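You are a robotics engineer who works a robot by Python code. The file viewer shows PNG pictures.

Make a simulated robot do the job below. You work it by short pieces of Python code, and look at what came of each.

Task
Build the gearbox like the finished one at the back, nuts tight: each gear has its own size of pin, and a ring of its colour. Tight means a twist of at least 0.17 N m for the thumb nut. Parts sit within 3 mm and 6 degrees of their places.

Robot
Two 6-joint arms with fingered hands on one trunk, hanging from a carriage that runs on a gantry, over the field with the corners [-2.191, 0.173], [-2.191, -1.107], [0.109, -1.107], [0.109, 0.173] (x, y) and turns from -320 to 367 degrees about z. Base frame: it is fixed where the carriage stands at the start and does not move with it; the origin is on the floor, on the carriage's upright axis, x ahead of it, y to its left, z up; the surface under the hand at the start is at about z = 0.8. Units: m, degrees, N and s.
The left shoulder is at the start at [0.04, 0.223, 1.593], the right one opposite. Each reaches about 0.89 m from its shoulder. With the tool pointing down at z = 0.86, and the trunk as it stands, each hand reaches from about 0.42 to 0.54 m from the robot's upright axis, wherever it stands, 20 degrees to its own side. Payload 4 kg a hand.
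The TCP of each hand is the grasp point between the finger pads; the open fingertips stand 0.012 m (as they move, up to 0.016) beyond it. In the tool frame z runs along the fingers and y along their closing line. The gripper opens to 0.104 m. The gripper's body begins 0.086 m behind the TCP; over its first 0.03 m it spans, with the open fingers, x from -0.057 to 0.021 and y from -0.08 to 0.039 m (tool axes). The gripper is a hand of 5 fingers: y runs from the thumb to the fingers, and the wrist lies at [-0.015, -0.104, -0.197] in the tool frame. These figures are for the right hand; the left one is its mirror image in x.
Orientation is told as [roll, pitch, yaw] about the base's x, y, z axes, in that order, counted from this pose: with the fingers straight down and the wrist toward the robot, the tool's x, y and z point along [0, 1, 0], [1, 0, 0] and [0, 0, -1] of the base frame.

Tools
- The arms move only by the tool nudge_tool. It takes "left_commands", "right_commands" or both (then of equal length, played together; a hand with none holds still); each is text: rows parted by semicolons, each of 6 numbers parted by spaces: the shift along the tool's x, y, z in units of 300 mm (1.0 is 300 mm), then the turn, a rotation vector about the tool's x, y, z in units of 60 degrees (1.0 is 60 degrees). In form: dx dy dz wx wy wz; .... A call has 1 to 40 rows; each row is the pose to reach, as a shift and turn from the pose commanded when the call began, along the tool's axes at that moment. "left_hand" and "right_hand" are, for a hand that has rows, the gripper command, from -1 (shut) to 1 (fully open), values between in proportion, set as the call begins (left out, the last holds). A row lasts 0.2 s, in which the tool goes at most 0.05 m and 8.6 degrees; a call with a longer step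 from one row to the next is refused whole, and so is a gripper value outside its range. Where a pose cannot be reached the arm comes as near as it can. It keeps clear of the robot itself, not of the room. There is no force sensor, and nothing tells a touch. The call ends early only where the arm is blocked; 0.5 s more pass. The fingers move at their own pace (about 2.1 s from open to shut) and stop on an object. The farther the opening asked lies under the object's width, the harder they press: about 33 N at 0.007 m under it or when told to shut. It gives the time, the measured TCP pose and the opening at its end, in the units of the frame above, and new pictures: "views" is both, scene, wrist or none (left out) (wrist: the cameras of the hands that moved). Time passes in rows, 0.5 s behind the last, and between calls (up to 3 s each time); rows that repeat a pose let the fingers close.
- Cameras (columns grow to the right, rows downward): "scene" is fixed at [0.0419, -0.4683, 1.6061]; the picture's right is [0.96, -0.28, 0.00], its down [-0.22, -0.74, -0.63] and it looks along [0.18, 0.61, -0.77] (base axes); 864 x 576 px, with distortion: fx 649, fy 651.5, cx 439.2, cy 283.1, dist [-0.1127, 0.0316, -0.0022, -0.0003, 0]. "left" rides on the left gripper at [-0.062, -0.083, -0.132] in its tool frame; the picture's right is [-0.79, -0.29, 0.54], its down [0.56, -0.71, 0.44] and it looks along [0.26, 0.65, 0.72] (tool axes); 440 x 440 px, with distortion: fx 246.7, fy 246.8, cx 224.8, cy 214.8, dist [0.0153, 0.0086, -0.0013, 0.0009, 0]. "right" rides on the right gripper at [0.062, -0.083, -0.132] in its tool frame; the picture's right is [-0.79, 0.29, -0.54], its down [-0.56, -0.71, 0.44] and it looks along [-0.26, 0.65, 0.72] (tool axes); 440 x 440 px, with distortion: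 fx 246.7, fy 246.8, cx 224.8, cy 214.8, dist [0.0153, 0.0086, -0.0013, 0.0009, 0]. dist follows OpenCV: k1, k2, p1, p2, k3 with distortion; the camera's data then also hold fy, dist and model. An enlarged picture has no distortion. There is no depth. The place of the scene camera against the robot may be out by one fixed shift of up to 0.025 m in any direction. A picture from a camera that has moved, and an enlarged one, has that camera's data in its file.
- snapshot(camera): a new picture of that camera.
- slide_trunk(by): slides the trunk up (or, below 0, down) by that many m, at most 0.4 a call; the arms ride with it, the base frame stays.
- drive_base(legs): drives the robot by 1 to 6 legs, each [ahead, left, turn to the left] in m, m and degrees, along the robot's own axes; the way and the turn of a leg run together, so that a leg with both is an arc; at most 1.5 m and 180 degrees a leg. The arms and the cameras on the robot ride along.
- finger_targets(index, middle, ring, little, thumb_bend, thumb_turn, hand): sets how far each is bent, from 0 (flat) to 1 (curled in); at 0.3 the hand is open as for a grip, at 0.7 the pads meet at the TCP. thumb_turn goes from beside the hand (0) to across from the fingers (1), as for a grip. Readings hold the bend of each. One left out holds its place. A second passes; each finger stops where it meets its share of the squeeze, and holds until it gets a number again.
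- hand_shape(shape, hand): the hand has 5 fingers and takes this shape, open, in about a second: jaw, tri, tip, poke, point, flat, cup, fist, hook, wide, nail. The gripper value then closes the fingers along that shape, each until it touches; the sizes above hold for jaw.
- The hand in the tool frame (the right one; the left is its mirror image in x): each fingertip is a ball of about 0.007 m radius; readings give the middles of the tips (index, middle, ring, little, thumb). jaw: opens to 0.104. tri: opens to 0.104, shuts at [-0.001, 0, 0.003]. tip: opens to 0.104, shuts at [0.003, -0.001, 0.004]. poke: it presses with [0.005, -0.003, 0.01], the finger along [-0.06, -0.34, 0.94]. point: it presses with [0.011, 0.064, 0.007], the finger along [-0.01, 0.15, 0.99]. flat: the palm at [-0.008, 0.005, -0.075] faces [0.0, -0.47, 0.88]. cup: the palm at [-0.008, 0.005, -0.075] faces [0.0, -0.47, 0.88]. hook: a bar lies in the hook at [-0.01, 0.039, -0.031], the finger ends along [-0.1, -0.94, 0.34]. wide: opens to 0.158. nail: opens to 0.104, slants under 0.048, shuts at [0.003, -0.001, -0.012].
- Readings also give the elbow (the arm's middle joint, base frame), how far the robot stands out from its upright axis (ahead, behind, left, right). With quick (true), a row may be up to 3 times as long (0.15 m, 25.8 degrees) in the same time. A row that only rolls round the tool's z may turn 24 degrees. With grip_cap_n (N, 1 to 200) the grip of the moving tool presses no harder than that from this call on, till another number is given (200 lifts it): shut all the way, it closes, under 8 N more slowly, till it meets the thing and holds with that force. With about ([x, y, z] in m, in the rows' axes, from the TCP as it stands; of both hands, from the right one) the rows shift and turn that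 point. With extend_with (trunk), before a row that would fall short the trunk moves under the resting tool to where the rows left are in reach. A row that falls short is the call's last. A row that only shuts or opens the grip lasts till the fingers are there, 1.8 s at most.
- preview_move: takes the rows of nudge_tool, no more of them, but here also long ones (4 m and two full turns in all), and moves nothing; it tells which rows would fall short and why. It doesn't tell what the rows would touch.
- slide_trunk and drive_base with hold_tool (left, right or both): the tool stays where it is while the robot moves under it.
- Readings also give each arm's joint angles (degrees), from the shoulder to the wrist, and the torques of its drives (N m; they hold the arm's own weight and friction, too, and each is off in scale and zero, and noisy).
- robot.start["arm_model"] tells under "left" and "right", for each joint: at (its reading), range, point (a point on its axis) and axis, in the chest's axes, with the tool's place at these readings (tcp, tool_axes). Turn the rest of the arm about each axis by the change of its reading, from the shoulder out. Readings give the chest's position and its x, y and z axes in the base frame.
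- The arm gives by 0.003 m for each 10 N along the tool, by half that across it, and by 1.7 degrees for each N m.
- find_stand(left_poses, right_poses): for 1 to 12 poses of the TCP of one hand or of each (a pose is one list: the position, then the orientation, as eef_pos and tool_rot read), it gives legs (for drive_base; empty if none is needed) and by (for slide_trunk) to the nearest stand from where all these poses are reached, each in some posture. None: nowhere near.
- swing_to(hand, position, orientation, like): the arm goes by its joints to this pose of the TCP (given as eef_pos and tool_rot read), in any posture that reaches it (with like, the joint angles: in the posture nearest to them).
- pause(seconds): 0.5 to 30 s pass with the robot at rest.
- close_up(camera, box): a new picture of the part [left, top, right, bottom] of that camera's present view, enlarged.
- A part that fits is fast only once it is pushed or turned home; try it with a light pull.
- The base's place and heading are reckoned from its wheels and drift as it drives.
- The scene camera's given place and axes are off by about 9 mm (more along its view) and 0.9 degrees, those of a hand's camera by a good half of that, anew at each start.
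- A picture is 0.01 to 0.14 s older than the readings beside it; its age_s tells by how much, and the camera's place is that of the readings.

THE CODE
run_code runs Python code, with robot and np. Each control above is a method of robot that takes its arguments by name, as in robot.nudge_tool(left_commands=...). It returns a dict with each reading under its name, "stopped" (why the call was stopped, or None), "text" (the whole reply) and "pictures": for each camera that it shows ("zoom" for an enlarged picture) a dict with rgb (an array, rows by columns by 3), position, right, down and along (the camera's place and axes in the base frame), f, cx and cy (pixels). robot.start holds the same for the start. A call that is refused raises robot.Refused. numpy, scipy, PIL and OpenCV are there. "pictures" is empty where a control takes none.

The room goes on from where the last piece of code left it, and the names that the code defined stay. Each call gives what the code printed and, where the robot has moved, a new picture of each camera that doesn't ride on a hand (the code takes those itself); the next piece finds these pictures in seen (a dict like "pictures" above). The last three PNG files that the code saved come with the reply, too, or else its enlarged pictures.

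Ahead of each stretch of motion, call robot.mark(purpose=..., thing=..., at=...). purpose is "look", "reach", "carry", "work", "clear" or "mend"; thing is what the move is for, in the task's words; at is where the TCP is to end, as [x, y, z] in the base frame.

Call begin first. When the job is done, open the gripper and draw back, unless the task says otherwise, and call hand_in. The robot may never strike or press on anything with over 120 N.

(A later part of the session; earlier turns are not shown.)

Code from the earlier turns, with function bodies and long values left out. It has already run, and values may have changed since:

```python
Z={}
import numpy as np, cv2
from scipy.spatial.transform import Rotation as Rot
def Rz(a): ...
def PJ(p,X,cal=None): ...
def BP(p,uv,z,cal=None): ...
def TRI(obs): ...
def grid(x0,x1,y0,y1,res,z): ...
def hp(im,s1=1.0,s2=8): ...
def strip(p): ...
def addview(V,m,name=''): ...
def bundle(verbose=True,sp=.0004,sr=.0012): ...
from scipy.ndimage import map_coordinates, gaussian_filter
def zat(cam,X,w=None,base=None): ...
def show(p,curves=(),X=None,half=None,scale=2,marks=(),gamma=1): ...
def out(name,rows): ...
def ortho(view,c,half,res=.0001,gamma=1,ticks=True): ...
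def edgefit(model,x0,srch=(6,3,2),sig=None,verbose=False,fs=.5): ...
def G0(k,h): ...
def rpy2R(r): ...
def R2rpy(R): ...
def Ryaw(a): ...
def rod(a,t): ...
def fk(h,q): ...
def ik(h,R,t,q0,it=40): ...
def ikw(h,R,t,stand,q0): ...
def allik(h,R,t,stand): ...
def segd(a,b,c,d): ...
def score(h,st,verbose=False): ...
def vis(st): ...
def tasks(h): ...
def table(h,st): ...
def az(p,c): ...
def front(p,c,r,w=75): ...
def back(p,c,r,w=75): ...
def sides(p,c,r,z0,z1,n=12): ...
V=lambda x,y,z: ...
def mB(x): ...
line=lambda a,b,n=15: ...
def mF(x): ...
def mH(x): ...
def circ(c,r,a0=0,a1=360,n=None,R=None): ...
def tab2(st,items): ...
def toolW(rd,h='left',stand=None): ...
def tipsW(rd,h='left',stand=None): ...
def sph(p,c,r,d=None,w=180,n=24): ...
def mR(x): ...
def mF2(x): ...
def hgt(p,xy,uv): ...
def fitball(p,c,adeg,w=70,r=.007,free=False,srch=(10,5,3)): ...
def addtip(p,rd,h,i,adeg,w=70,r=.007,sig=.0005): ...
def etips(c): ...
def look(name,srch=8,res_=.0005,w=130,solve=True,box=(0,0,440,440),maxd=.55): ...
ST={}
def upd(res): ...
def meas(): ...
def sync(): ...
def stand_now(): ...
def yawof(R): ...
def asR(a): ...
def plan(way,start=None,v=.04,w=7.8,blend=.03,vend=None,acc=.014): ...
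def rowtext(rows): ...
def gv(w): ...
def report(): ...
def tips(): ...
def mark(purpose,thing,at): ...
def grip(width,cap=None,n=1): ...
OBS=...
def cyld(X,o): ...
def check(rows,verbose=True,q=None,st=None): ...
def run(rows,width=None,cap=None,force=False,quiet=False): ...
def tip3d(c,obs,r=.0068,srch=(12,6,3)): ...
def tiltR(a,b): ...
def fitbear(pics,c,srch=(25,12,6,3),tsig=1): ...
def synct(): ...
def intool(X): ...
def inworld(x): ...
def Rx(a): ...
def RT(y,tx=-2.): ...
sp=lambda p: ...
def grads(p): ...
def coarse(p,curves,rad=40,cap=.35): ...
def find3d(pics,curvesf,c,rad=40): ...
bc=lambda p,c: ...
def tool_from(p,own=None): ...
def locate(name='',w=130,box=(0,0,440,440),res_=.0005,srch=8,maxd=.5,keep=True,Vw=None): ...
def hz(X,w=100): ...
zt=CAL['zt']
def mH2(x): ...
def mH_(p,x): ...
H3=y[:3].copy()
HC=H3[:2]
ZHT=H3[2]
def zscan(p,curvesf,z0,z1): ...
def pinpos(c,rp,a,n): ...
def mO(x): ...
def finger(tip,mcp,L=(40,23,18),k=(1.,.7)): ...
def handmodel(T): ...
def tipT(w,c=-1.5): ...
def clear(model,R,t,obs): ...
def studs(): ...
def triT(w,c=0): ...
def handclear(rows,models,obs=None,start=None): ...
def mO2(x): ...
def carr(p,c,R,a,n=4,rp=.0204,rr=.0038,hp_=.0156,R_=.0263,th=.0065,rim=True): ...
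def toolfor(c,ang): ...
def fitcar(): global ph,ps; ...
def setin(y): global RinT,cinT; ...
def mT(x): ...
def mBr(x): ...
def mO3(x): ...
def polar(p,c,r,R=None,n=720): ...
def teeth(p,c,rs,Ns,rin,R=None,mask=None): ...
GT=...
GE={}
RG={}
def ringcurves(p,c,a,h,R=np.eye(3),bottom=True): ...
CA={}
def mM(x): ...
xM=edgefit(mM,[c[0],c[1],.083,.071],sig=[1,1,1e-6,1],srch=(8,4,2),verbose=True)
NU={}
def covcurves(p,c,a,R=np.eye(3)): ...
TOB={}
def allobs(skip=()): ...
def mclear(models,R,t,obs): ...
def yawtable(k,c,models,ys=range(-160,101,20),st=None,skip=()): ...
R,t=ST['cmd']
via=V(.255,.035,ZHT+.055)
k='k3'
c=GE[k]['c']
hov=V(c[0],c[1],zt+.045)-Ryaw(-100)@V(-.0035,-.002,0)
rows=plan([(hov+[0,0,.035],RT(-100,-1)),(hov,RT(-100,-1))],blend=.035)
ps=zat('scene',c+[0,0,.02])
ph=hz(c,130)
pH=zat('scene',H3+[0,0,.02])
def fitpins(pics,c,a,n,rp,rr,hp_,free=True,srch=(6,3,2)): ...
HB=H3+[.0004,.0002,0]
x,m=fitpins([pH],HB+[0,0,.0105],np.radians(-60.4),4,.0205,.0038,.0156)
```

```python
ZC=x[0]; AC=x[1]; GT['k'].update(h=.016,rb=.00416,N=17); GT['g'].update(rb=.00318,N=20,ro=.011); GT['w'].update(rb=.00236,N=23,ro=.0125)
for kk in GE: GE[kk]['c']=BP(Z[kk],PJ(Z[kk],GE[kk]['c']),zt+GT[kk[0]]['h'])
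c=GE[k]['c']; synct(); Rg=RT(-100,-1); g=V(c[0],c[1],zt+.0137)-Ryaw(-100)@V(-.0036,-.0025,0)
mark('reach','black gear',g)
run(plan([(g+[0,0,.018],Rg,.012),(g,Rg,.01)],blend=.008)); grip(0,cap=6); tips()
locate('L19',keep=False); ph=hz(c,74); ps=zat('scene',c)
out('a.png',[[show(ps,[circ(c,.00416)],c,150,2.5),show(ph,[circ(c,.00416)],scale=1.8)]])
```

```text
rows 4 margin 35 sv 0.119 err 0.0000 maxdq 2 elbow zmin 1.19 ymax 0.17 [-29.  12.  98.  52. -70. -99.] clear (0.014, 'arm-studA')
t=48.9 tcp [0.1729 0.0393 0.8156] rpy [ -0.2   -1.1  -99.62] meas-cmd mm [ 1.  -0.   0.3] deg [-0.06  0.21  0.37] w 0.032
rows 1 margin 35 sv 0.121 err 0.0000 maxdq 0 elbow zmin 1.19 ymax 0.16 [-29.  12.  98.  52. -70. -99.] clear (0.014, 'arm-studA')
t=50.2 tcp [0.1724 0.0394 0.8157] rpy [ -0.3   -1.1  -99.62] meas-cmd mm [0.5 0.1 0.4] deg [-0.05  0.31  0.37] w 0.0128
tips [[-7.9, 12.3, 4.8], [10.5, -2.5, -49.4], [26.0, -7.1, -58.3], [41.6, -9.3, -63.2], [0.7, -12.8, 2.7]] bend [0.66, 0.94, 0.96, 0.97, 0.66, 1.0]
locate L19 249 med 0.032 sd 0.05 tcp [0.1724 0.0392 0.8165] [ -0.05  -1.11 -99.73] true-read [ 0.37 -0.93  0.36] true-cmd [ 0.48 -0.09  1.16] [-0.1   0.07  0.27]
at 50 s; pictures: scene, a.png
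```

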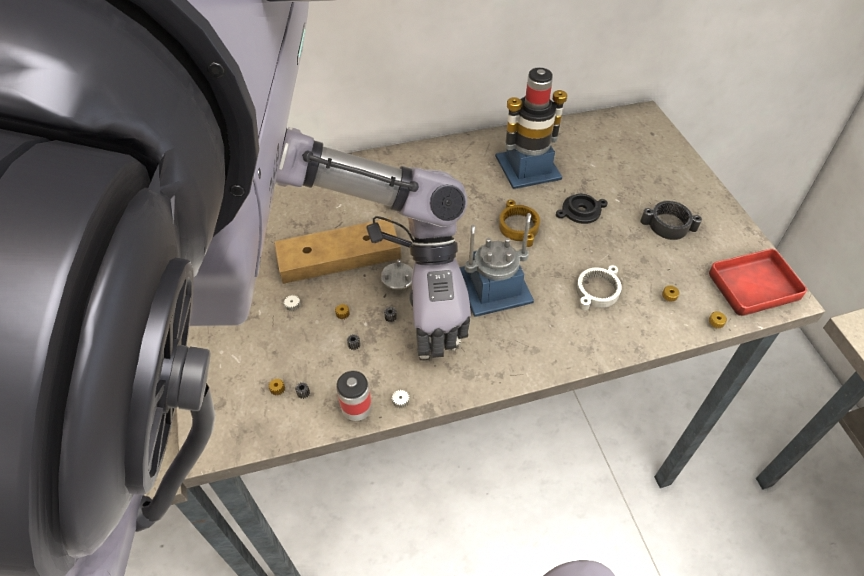

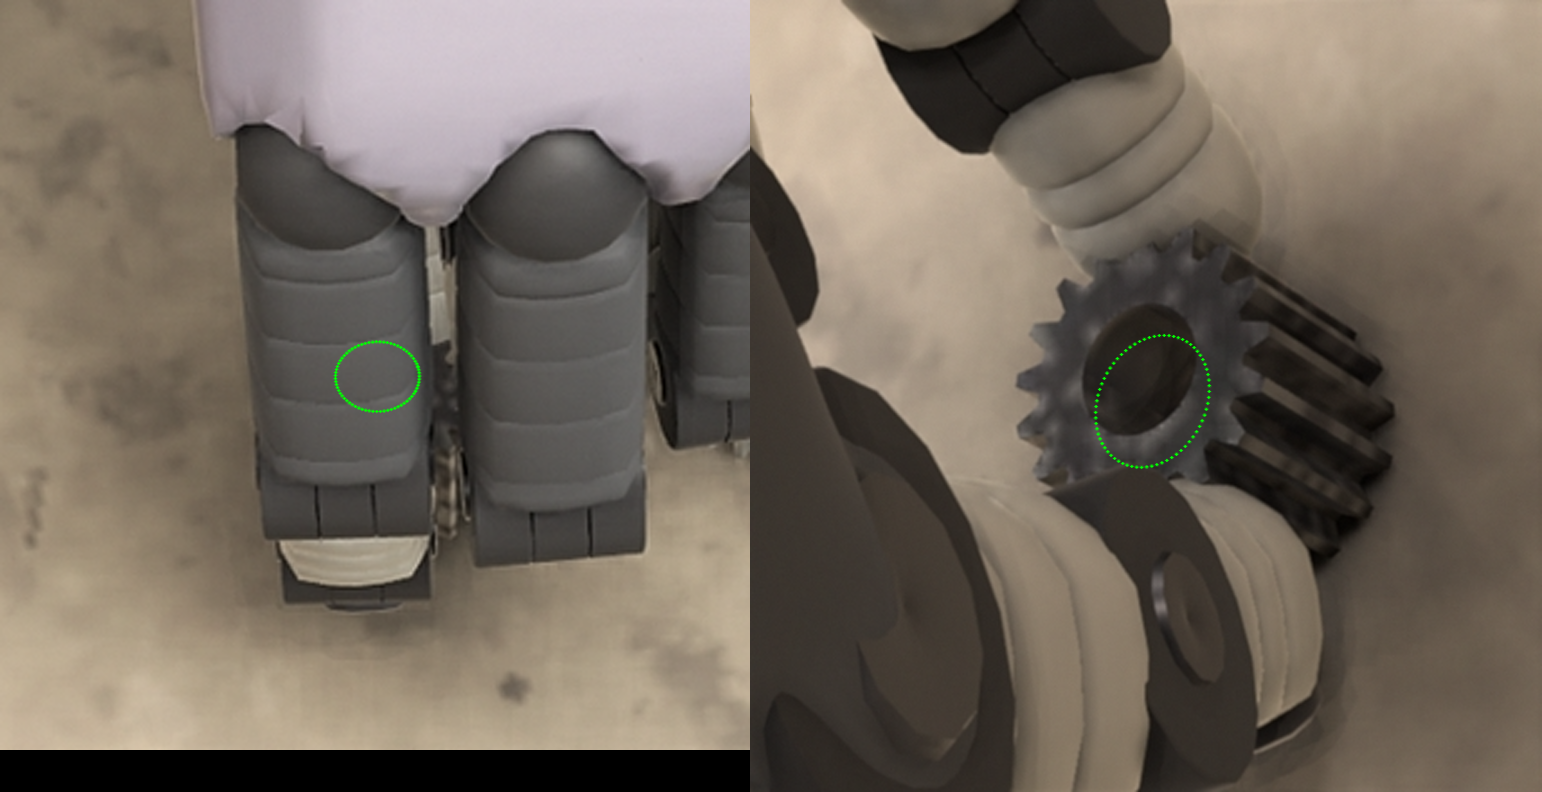

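```python
def toothline(G,a,n=4):
    ro=G['ro']; rr=ro-.0021; wt,wr=.00028,.00095
    P=np.array([[rr,-wr],[ro,-wt],[ro,wt],[rr,wr]]); Q=np.vstack([np.linspace(P[0],P[1],n+2)[1:-1],[[ro,0]],np.linspace(P[2],P[3],n+2)[1:-1]])
    return np.c_[Q,np.zeros(len(Q))]@Rz(a).T
def gearsel(p,G,c,ph0,hide):
    """which teeth to use: top teeth not behind the thumb, bottom teeth on the camera side"""
    A=az(p,c); N=G['N']; angs=ph0+np.arange(N)*360/N; dd=lambda a,b:np.abs((a-b+180)%360-180)
    vis=np.ones(N,bool)
    for h,w in hide: vis&=dd(angs,h)>w
    return np.where(vis)[0],np.where(vis&(dd(angs,A)<62))[0],np.where(vis&(dd(angs,A)>75))[0]
def gearcurves(p,G,x,sel,bore=True):
    c=x[:3]; R=tiltR(x[3],x[4]); top,bot,sil=sel; L=[circ(c,G['rb'],0,355,36,R=R)] if bore else []
    for i in top: L.append(toothline(G,x[5]+i*2*np.pi/G['N'])@R.T+c)
    for i in bot: L.append((toothline(G,x[5]+i*2*np.pi/G['N'])[2:-2]-[0,0,G['h']])@R.T+c)
    return L
def escore(p,curves):
    gx,gy=grads(p); q=[PJ(p,c) for c in curves]; t=np.vstack([np.gradient(a,axis=0) for a in q]); q=np.vstack(q); nn=np.c_[-t[:,1],t[:,0]]; nn/=np.linalg.norm(nn,axis=1,keepdims=True)+1e-9
    g=np.stack([map_coordinates(gx[...,k],[q[:,1],q[:,0]],order=1)*nn[:,0]+map_coordinates(gy[...,k],[q[:,1],q[:,0]],order=1)*nn[:,1] for k in range(3)],-1)
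    return np.minimum(np.linalg.norm(g,axis=1),.5).mean()
def fitgear(p,G,c,zsig=1e-6,tilt=(0,0),hide=None,rad=40,tsig=.05,depth=None):
    Rt,tt=ST['true']; hide=hide if hide is not None else [(yawof(Rt)+180,48)]
    c=BP(p,PJ(p,c)+coarse(p,[circ(c,G['rb'])],rad),c[2]); best=[]
    for a in np.linspace(0,360/G['N'],24,endpoint=False):
        x=np.r_[c,tilt,np.radians(a)]; sel=gearsel(p,G,c,a,hide); best.append((escore(p,gearcurves(p,G,x,(sel[2],[],[]),False)),a))
    a=max(best)[1]; sel=gearsel(p,G,c,a,hide); x=np.r_[c,tilt,np.radians(a)]
    m1=lambda x:[(p,q) for q in gearcurves(p,G,x,(sel[0],[],[]))]; m=lambda x:[(p,q) for q in gearcurves(p,G,x,sel)]
    sg=[1,1,zsig,tsig,tsig,1]
    x=edgefit(m1,x,srch=(4,2.5),sig=sg); x=edgefit(m,x,srch=(4,2.5,2),sig=sg,verbose=True)
    return x,[i[1] for i in m(x)]
G=GT['k']; x,cv=fitgear(ph,G,c); print(x[:3],np.degrees(x[3:]),intool(x[:3])*1e3)
x2,_=fitgear(ph,G,c,zsig=1); print('free depth',x2[:3],np.degrees(x2[3:]))
out('a.png',[[show(ph,cv,c-[0,0,.005],150,3.5,gamma=.6)]])
```

```text
median res px 0.36
[0.1685 0.04   0.8176] [ 0.1849 -1.9008  6.4002] [-3.9226 -0.0733 -1.1365]
median res px 0.30
free depth [0.168  0.0411 0.8191] [-0.2902 -1.0805  6.241 ]
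at 50 s; pictures: a.png
```

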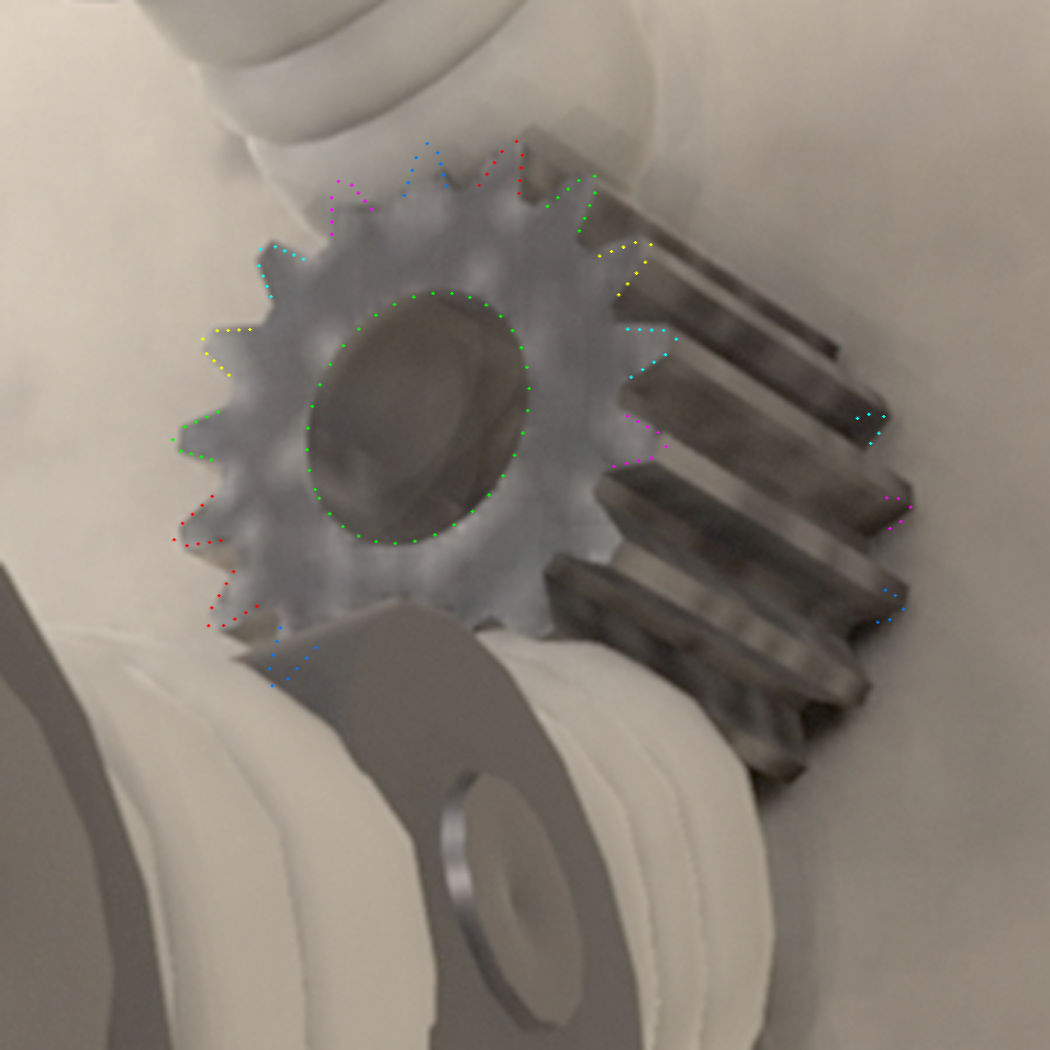

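```python
TP=dict(wt=.00035,wr=.001)
def toothline(G,a,n=4):
    ro=G['ro']; rr=ro-.0021; wt,wr=TP['wt'],TP['wr']
    P=np.array([[rr,-wr],[ro,-wt],[ro,wt],[rr,wr]]); Q=np.vstack([np.linspace(P[0],P[1],n+2)[1:-1],[[ro,-wt*.3],[ro,wt*.3]],np.linspace(P[2],P[3],n+2)[1:-1]])
    return np.c_[Q,np.zeros(len(Q))]@Rz(a).T
def gearcurves(p,G,x,sel,bore=True):
    c=x[:3]; R=tiltR(x[3],x[4]); top,bot,sil=sel; L=[circ(c,G['rb'],0,355,48,R=R)] if bore else []
    for i in top:
        T=toothline(G,x[5]+i*2*np.pi/G['N'])@R.T+c; L+=[T[:4],T[4:6],T[6:]]
    for i in bot:
        T=(toothline(G,x[5]+i*2*np.pi/G['N'])-[0,0,G['h']])@R.T+c; L+=[T[4:6]]
        for sg in (-1,1):
            e=Rz(x[5]+i*2*np.pi/G['N'])@V(G['ro'],sg*TP['wt'],0); L.append(line(e-[0,0,.002],e-[0,0,G['h']-.001],7)@R.T+c)
    return L
def hides(): y=yawof(ST['true'][0]); return [(y+155,36),(y-14,22)]
sel=gearsel(ph,G,x[:3],np.degrees(x[5]),hides())
def m(v):
    TP.update(wt=v[3],wr=v[4]); G2=dict(G,ro=v[5],rb=v[6],h=v[7]); return [(ph,q) for q in gearcurves(ph,G2,np.r_[v[0],v[1],x[2],v[8],v[9],v[2]],sel)]
v=edgefit(m,[x[0],x[1],x[5],.00035,.001,.0095,.00416,.016,0,0],srch=(3,2.5,2),verbose=True); print(v*1e3,np.degrees(v[8:]))
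out('a.png',[[show(ph,[i[1] for i in m(v)],c-[0,0,.005],150,3.5,gamma=.6)]])
```

```text
median res px 0.13
[168.5412  39.979  104.9701   0.4716   1.1088   9.4127   4.2126  15.8514   5.9854  -2.2481] [ 0.3429 -0.1288]
at 50 s; pictures: a.png
```

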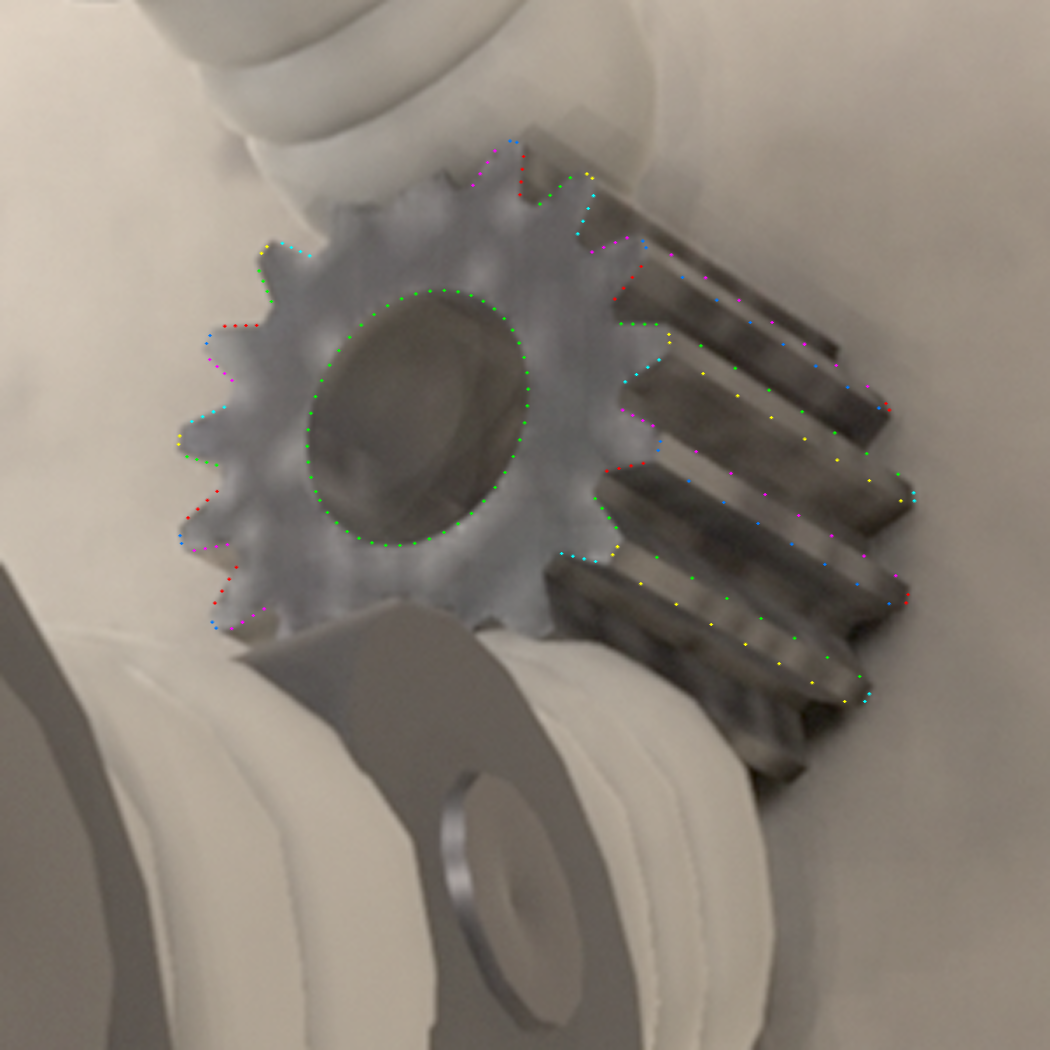

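```python
TP.update(wt=.00047,wr=.0011); GT['k'].update(ro=.00941,rb=.00421,hm=.01585)
def fitgear(p,G,c,zsig=1e-6,tilt=(0,0),hide=None,rad=30,tsig=.05):
    hide=hides() if hide is None else hide; G=dict(G,h=G.get('hm',G['h']))
    c=BP(p,PJ(p,c)+coarse(p,[circ(c,G['rb'],R=tiltR(*tilt))],rad),c[2]); best=[]
    for a in np.linspace(0,360/G['N'],24,endpoint=False):
        x=np.r_[c,tilt,np.radians(a)]; sel=gearsel(p,G,c,a,hide); best.append((escore(p,gearcurves(p,G,x,(sel[2],[],[]),False)),a))
    a=max(best)[1]; sel=gearsel(p,G,c,a,hide); x=np.r_[c,tilt,np.radians(a)]
    m1=lambda x:[(p,q) for q in gearcurves(p,G,x,(sel[0],[],[]))]; m=lambda x:[(p,q) for q in gearcurves(p,G,x,sel)]
    x=edgefit(m1,x,srch=(4,2.5),sig=[1,1,1e-6,tsig,tsig,1]); x=edgefit(m,x,srch=(4,2.5,2),sig=[1,1,zsig,tsig,tsig,1],verbose=True)
    return x,[i[1] for i in m(x)]
HELD={}
def sethold(c,R): Rt,tt=ST['true']; HELD.update(c=intool(c),R=Rt.T@R)
def toolat(c,psi):
    """tool pose with yaw psi that holds the part upright with its reference point at c"""
    R=Ryaw(psi); zw=R@HELD['R'][:,2]; ax=np.cross(zw,[0,0,1.]); R=Rot.from_rotvec(ax/(np.linalg.norm(ax)+1e-12)*np.arcsin(min(1,np.linalg.norm(ax)))).as_matrix()@R
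    return np.asarray(c)-R@HELD['c'],R
def pathclear(rows,models,obs,start=None,skip0=0,skip1=0):
    prev=start or ST['cmd']; worst=(99,'')
    for i,(R,t) in enumerate(rows):
        if skip0<=i<len(rows)-skip1:
            for s in (.25,.5,.75,1):
                RR=prev[0]@Rot.from_rotvec(s*Rot.from_matrix(prev[0].T@R).as_rotvec()).as_matrix(); worst=min(worst,mclear(models,RR,prev[1]+(t-prev[1])*s,obs)+(i,))
        prev=(R,t)
    return worst
def withheld(M,rad,h):
    a=np.linspace(0,2*np.pi,12,endpoint=False); P=[HELD['c']+HELD['R']@V(rad*np.cos(b),rad*np.sin(b),-z) for b in a for z in (0,h)]
    return np.vstack([M[0],P]),np.r_[M[1],np.zeros(len(P))]
def route(goal,Rg,models,obs,zmin,need=5,up0=.025,dn=.012,vias=((0,0),),v=.04,verbose=True,vdn=.015):
    R0,t0=ST['cmd']; y0,y1=yawof(R0),yawof(Rg); res=[]
    for z in np.arange(max(zmin,goal[2]+dn,t0[2]+up0*.5),1.03,.012):
        for dv in vias:
            for f0 in (0,.5,1):
                d=goal[:2]-t0[:2]; way=[(V(t0[0],t0[1],min(z,t0[2]+up0)),R0,.02)]; bl=[.02]
                if z>t0[2]+up0+.02: way.append((V(*(t0[:2]+.25*d),z),RT(y0+(y1-y0)*(.25+.3*f0),-1),v)); bl.append(.05)
                if any(dv): way.append((V(goal[0]+dv[0],goal[1]+dv[1],z),RT(y0+(y1-y0)*(.7+.3*f0),-1),v)); bl.append(.03)
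                way+=[(V(goal[0],goal[1],z),Rg,v),(goal,Rg,vdn)]; bl.append(min(.02,max(z-goal[2],.008)))
                rows=plan(way,blend=bl); cl=pathclear(rows,models,obs,skip0=1)
                if cl[0]>=need:
                    w=check(rows,False)
                    if w[2]<1e-3 and w[3]<22 and w[6]>.005 and w[0]>1: res.append((len(rows),-cl[0],len(res),rows,z,dv,cl))
        if res: break
    if not res: raise RuntimeError('no route')
    b=min(res); print('route z %.3f'%b[4],b[5],'clear',b[6],'rows',b[0]); return b[3]
x,cv=fitgear(ph,GT['k'],c); sethold(x[:3],tiltR(*x[3:5])); print(HELD['c']*1e3,np.degrees(x[3:5])); synct()
pins=pinpos(V(*HB[:2],ZC),.0205,AC,4); del OBS['cO']; OBS['disc']=(HC,.0265,ZC)
for i,q in enumerate(pins): OBS['pin%d'%i]=(q[:2],.004,ZC+.0156)
del TOB['k3']
goal,Rg=toolat(pins[0]+[0,0,.0156+.016+.005],-110)
Mh=withheld(handmodel(np.array(ST['rd']['left_fingertips'])*1e3),.0095,.016)
VIAS=[(0,0),(0,-.05),(-.02,-.05),(.02,-.05),(0,.05),(-.02,.05),(.02,.05)]
print(mclear([Mh],Rg,goal,allobs()),mclear([Mh],Rg,goal-[0,0,.011],{k:OBS[k] for k in OBS if k!='pin0'}))
rows=route(goal,Rg,[Mh],allobs(),ZC+.0156+.016+.008,need=4,dn=.004,vias=VIAS); check(rows)
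for R,t in rows: print(np.round(t,3),round(yawof(R)))
```

```text
median res px 0.13
[-3.914  -0.0632 -1.1363] [ 0.3068 -0.1309]
(6, 'studB') (5, 'studB')
route z 0.922 (-0.02, -0.05) clear (6, 'studB', 8) rows 9
rows 9 margin 28 sv 0.104 err 0.0000 maxdq 7 elbow zmin 1.19 ymax 0.24 [-12.  32.  98.  70. -87. -94.] clear (0.022, 'arm-studA')
[0.172 0.039 0.826] -100
[0.176 0.041 0.848] -100
[0.19  0.048 0.88 ] -101
[0.213 0.055 0.91 ] -102
[0.249 0.059 0.922] -104
[0.287 0.063 0.922] -106
[0.312 0.086 0.922] -108
[0.32  0.107 0.922] -110
[0.322 0.112 0.918] -110
at 50 s; pictures: none, as the robot has not moved
```

```python
mark('carry','black gear',goal-[0,0,.011])
run(rows); tips()
def heldworld():
    Rt,tt=ST['true']; Rw=Rt@HELD['R']; z=Rw[:,2]; ax=np.cross([0,0,1.],z); return inworld(HELD['c']),ax[:2]
def gearlook(G,pin,name='',zsig=.0005,keep=False,spec=None,extra=[]):
    global ph,ps
    locate(name,keep=keep); c,tl=heldworld(); ph=hz(c-[0,0,.008],90); ps=zat('scene',c-[0,0,.01])
    x,cv=fitgear(ph,G,c,zsig=1,tilt=tl); R=tiltR(*x[3:5]); b=x[:3]-R@V(0,0,G['h'])
    print('in tool',np.round(intool(x[:3])*1e3,2),'was',np.round(HELD['c']*1e3,2),'tilt',np.round(np.degrees(x[3:5]),1),'bottom-pin base mm',np.round((b-pin)*1e3,2))
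    pc=[q for p in (ph,) for q in carr(p,V(*HB[:2],ZC),np.eye(3),AC,*spec,rim=False)]
    pcs=carr(ps,V(*HB[:2],ZC),np.eye(3),AC,*spec,rim=False)
    out('a.png',[[show(ps,pcs+[circ(x[:3],G['rb'],R=R),circ(b,G['ro'],az(ps,b)-70,az(ps,b)+70,R=R)],c-[0,0,.01],160,2.4,gamma=.8),show(ph,cv+pc,scale=2,gamma=.7)]])
    return x,b
SPK=(4,.0205,.0038,.0156)
x,b=gearlook(GT['k'],pins[0],'L20',keep=True,spec=SPK)
```

```text
rows 9 margin 28 sv 0.104 err 0.0000 maxdq 7 elbow zmin 1.19 ymax 0.24 [-12.  32.  98.  70. -87. -94.] clear (0.022, 'arm-studA')
t=52.5 tcp [0.3241 0.1121 0.9183] rpy [  -0.3    -1.3  -110.12] meas-cmd mm [2.3 0.2 0.4] deg [ 0.19  0.12 -0.13] w 0.0122
tips [[-7.9, 12.3, 4.8], [10.4, -2.9, -59.1], [26.9, -5.9, -64.5], [43.0, -8.5, -70.0], [1.1, -12.2, 2.9]] bend [0.66, 1.0, 1.0, 1.0, 0.67, 1.0]
locate L20 515 med 0.033 sd 0.04 tcp [0.3229 0.1106 0.9179] [  -0.23   -1.4  -110.15] true-read [ 0.48 -0.65 -0.59] true-cmd [ 1.15 -1.27 -0.07] [ 0.07  0.08 -0.15]
median res px 0.19
in tool [-3.61  0.41 -1.22] was [-3.91 -0.06 -1.14] tilt [0.3 0.5] bottom-pin base mm [ 1.12 -1.72 20.63]
at 52 s; pictures: scene, a.png
```

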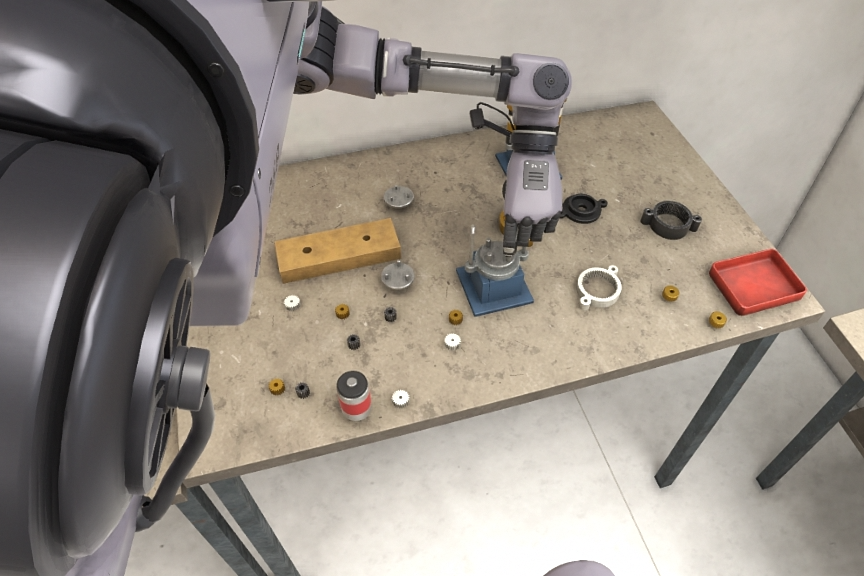

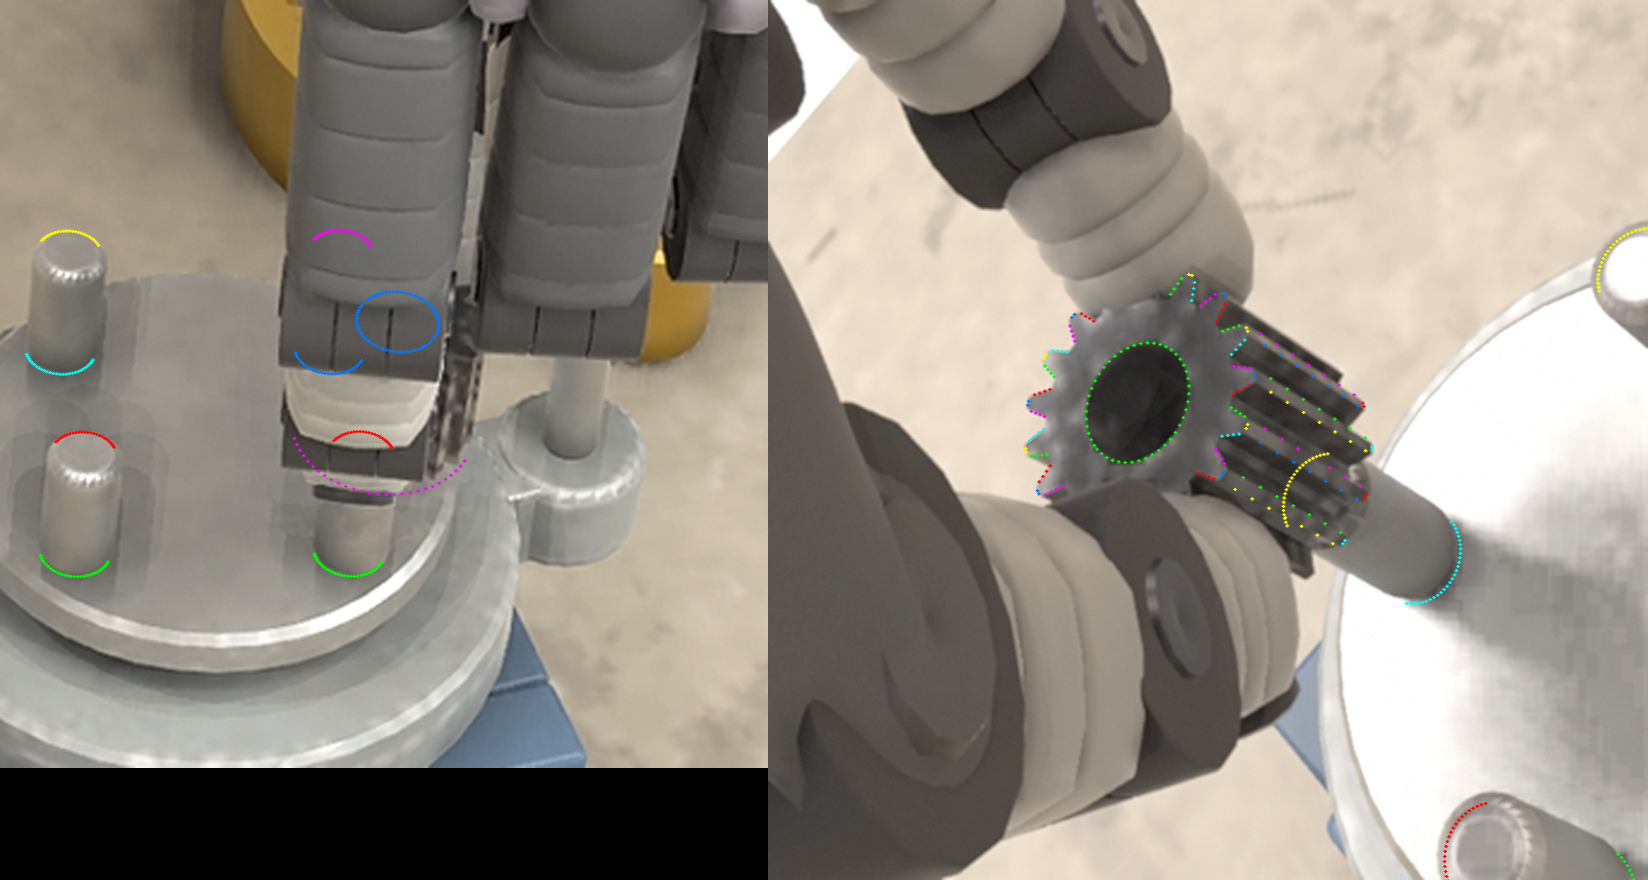

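```python
def refpins(pS,spec,srch=(4,2.5,2)):
    global ZC,AC,PC
    pw=hz(V(*HB[:2],ZC+.005),130)
    def m(x): return [(p,q) for p in (pS,pw) for q in carr(p,x[:3],np.eye(3),x[3],*spec,rim=False)]
    x=edgefit(m,[*HB[:2],ZC,AC],srch=srch,sig=[.001,.001,.001,.05],verbose=True); print('carrier centre-HB',np.round((x[:2]-HB[:2])*1e3,2),'top',round((x[2]-ZHT)*1e3,2),'ang',round(np.degrees(x[3]),2))
    return pinpos(x[:3],spec[1],x[3],spec[0])
pins=refpins(pH,SPK); err=b-pins[0]; print(err*1e3)
def insert(err,hp_,eng,v=.003):
    synct(); R,t=ST['cmd']; d=V(-err[0],-err[1],0); gap=err[2]-hp_
    run(plan([(t+d-[0,0,max(gap-.002,.001)],R,.003),(t+d-[0,0,gap+eng],R,v)],blend=.001)); tips()
insert(err,.0156,.009)
x,b=gearlook(GT['k'],pins[0],'L21',spec=SPK)
```

```text
median res px 0.47
carrier centre-HB [ 0.09 -0.04] top 10.89 ang -61.18
[ 1.102  -1.6453 20.6203]
rows 5 margin 28 sv 0.115 err 0.0000 maxdq 1 elbow zmin 1.20 ymax 0.24 [-11.  30.  95.  68. -87. -97.] clear (0.042, 'wrist-studB')
t=54.0 tcp [0.3214 0.1148 0.9031] rpy [  -0.3    -1.3  -110.12] meas-cmd mm [-0.4  2.5 -0.7] deg [0.12 0.03 0.02] w 0.011
tips [[-7.9, 12.3, 4.8], [10.8, -2.4, -58.8], [26.4, -4.0, -66.0], [42.7, -8.1, -69.9], [-0.2, -12.2, 2.5]] bend [0.66, 1.0, 1.0, 1.0, 0.67, 1.0]
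locate L21 480 med 0.037 sd 0.04 tcp [0.3212 0.1118 0.9037] [  -0.21   -1.29 -110.16] true-read [-0.38 -0.63  0.36] true-cmd [-0.58 -0.51 -0.17] [ 0.09 -0.06 -0.01]
median res px 0.18
in tool [-3.97  0.66 -1.07] was [-3.91 -0.06 -1.14] tilt [-0.8 -0.6] bottom-pin base mm [-0.68 -0.93  6.29]
at 54 s; pictures: scene, a.png
```

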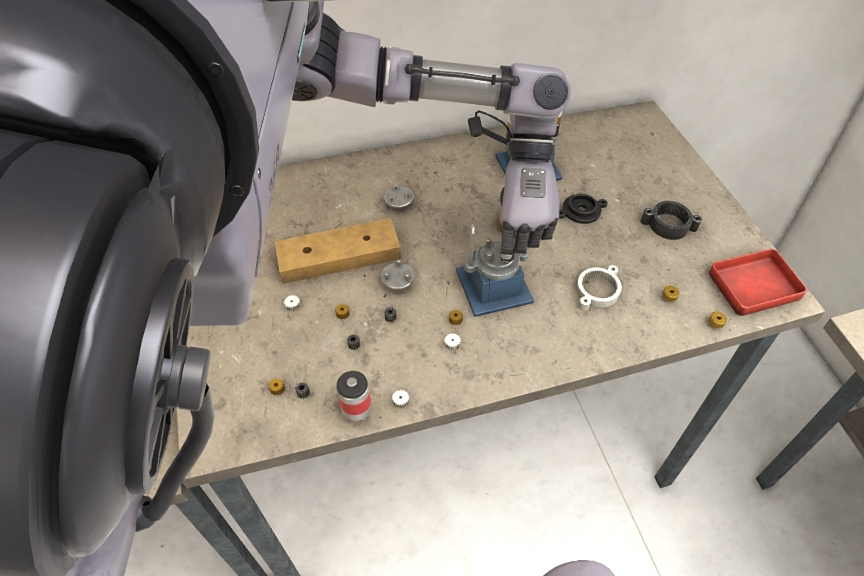

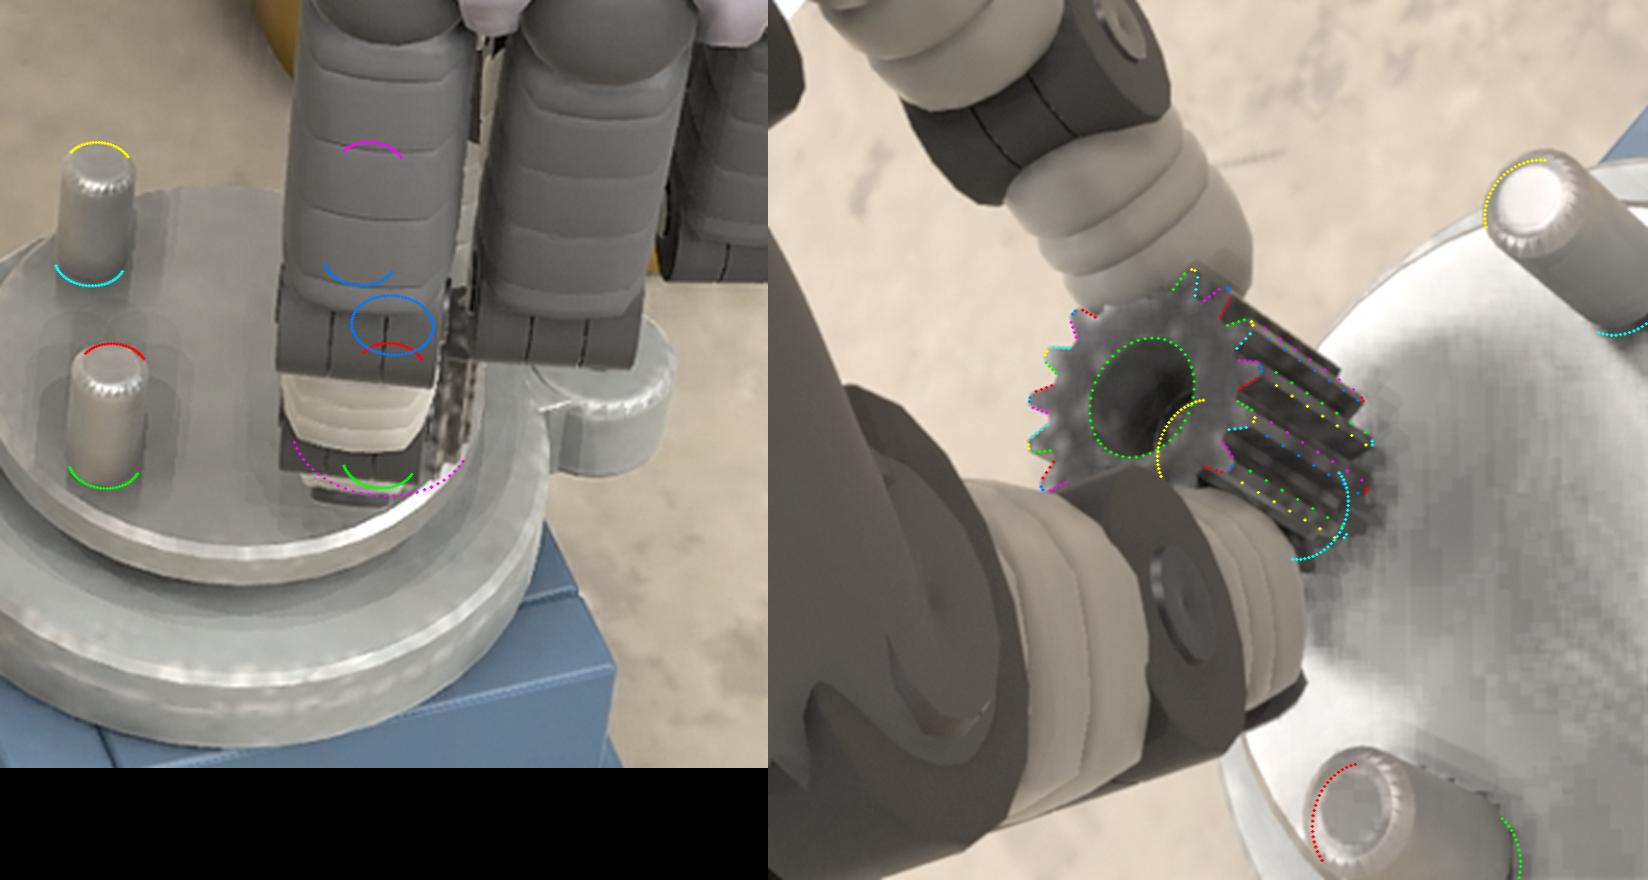

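```python
def route(goal,Rg,models,obs,zmin,need=5,up0=.025,dn=.012,vias=((0,0),),vias0=((0,0),),v=.04,vdn=.018,skip0=1,R1=None,zmax=1.03):
    R0,t0=ST['cmd']; y0,y1=yawof(R0),yawof(Rg); res=[]; mid=(lambda y:RT(y,-1)) if R1 is None else R1
    for z in np.arange(max(zmin,goal[2]+dn,t0[2]+up0*.5),zmax,.012):
        for d0 in vias0:
          for dv in vias:
            for f0 in (0,.5,1):
                d=goal[:2]-t0[:2]; way=[]; bl=[]
                if any(d0) or z<=t0[2]+up0+.02 or len(vias0)>1: way.append((V(t0[0],t0[1],z),R0,.022)); bl.append(min(.02,(z-t0[2])*.6))
                else: way+=[(V(t0[0],t0[1],t0[2]+up0),R0,.02),(V(*(t0[:2]+.25*d),z),mid(y0+(y1-y0)*(.25+.3*f0)),v)]; bl+=[.02,.05]
                if any(d0): way.append((V(t0[0]+d0[0],t0[1]+d0[1],z),mid(y0+(y1-y0)*.3*(1-f0)),v)); bl.append(.03)
                if any(dv): way.append((V(goal[0]+dv[0],goal[1]+dv[1],z),mid(y0+(y1-y0)*(.7+.3*f0)),v)); bl.append(.03)
                if z-goal[2]>.06 and len(vias)==1: way+=[(V(*(goal[:2]-.3*d),z),mid(y0+(y1-y0)*.75),v),(goal+[0,0,.02],Rg,.03),(goal,Rg,vdn)]; bl+=[.05,.02]
                else: way+=[(V(goal[0],goal[1],z),Rg,v),(goal,Rg,vdn)]; bl.append(min(.02,max(z-goal[2],.008)))
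                rows=plan(way,blend=bl); cl=pathclear(rows,models,obs,skip0=skip0)
                if cl[0]>=need:
                    w=check(rows,False)
                    if w[2]<1e-3 and w[3]<22 and w[6]>.005 and w[0]>1: res.append((len(rows),-cl[0],len(res),rows,z,(d0,dv),cl))
        if res: break
    if not res: raise RuntimeError('no route')
    b=min(res); print('route z %.3f'%b[4],b[5],'clear',b[6],'rows',b[0]); return b[3]
def tipT(w,c=-1): return [[-7.6,w/2+6.5+c,3.8],[10,-3,-52],[26,-7,-57],[42,-10,-62],[0,-w/2-6.5+c,3]]
GOFF=V(-.0037,-.0005,0)
def hoverpose(k,psi,h=.042): c=GE[k]['c']; return V(c[0],c[1],zt+h)-Ryaw(psi)@GOFF,RT(psi,-1)
synct(); Mo=handmodel(tipT(30)); print(mclear([Mo],*ST['cmd'],{k:OBS[k] for k in OBS if k!='pin0'}))
goal,Rg=hoverpose('k4',-137)
OBS['pin0']=(pins[0][:2],.0095,ZC+.016)
rows=route(goal,Rg,[Mo],allobs(),ZC+.016+.011+.008,need=4,vias0=VIAS); check(rows)
for R,t in rows: print(np.round(t,3),round(yawof(R)))
```

```text
(-2, 'pin1')
route z 0.917 ((-0.02, -0.05), (0, 0)) clear (6, 'pin0', 1) rows 14
rows 14 margin 17 sv 0.091 err 0.0000 maxdq 6 elbow zmin 1.19 ymax 0.24 [ -47.   -6.  108.   26.  -87. -134.] clear (0.05, 'wrist-studB')
[0.321 0.111 0.913] -110
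[0.313 0.092 0.917] -110
[0.292 0.065 0.917] -111
[0.255 0.058 0.917] -114
[0.216 0.055 0.917] -118
[0.178 0.053 0.917] -122
[0.139 0.05  0.917] -125
[0.102 0.046 0.915] -128
[0.07  0.041 0.907] -131
[0.042 0.034 0.895] -133
[0.017 0.027 0.882] -135
[-0.007  0.02   0.869] -136
[-0.018  0.017  0.852] -137
[-0.018  0.017  0.844] -137
at 54 s; pictures: none, as the robot has not moved
```

```python
print([mclear([handmodel(tipT(w))],*ST['cmd'],{k:OBS[k] for k in OBS if k!='pin0'}) for w in (20,22,24)])
def release(w,thing,at):
    mark('clear',thing,at); grip(w,cap=200); tips()
release(.022,'black gear',rows[0][1])
rows=route(goal,Rg,[Mo],allobs(),ZC+.016+.011+.012,need=4,vias0=VIAS)
mark('reach','black gear',goal)
run(rows,width=.03); tips()
def gearpick_look(k):
    global ph,pH
    locate('',keep=False); c=GE[k]['c']; G=GT[k[0]]; ph=hz(c,90); pH=zat('scene',V(*HC,ZC+.01))
    x,cv=fitgear(ph,G,c,hide=[]); print(k,'moved mm',np.round((x[:3]-c)*1e3,2),np.round(np.degrees(x[3:5]),1))
    out('a.png',[[show(pH,carr(pH,V(*HB[:2],ZC),np.eye(3),AC,*SP,rim=False),V(*HC,ZC+.01),170,2.4),show(ph,cv,scale=1.8,gamma=.8)]]); return x
SP=SPK; x=gearpick_look('k4')
```

```text
[(2, 'pin1'), (1, 'pin1'), (0, 'pin1')]
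rows 1 margin 28 sv 0.117 err 0.0000 maxdq 0 elbow zmin 1.20 ymax 0.23 [-11.  30.  95.  68. -87. -97.] clear (0.041, 'wrist-studB')
t=55.5 tcp [0.3215 0.1145 0.9033] rpy [  -0.3    -1.3  -110.12] meas-cmd mm [ 0.3  2.7 -0.4] deg [0.02 0.09 0.04] w 0.021
tips [[-7.6, 17.1, 3.9], [9.3, -4.4, -50.1], [26.1, -7.0, -57.9], [42.4, -9.2, -64.2], [0.4, -17.6, 2.7]] bend [0.62, 0.95, 0.97, 0.97, 0.62, 1.0]
route z 0.921 ((-0.02, -0.05), (0, 0)) clear (6, 'studB', 1) rows 14
rows 14 margin 17 sv 0.089 err 0.0000 maxdq 6 elbow zmin 1.18 ymax 0.24 [ -47.   -6.  109.   26.  -87. -134.] clear (0.05, 'wrist-studB')
t=58.9 tcp [-0.0179  0.0207  0.8436] rpy [  -0.1    -1.1  -136.92] meas-cmd mm [ 0.1  3.4 -0. ] deg [0.   0.14 0.08] w 0.0296
tips [[-6.8, 21.3, 3.8], [10.8, -4.4, -46.5], [26.0, -7.3, -54.9], [41.9, -10.2, -61.7], [0.5, -23.2, 2.8]] bend [0.59, 0.93, 0.95, 0.96, 0.59, 1.0]
locate  333 med 0.028 sd 0.07 tcp [-0.0186  0.0188  0.844 ] [  -0.03   -1.13 -136.92] true-read [ 0.56 -1.07 -0.5 ] true-cmd [-0.61  1.51  0.4 ] [-0.06  0.12  0.08]
median res px 0.26
k4 moved mm [-0.03  0.16 -0.  ] [ 0.2 -0. ]
at 59 s; pictures: scene, a.png
```

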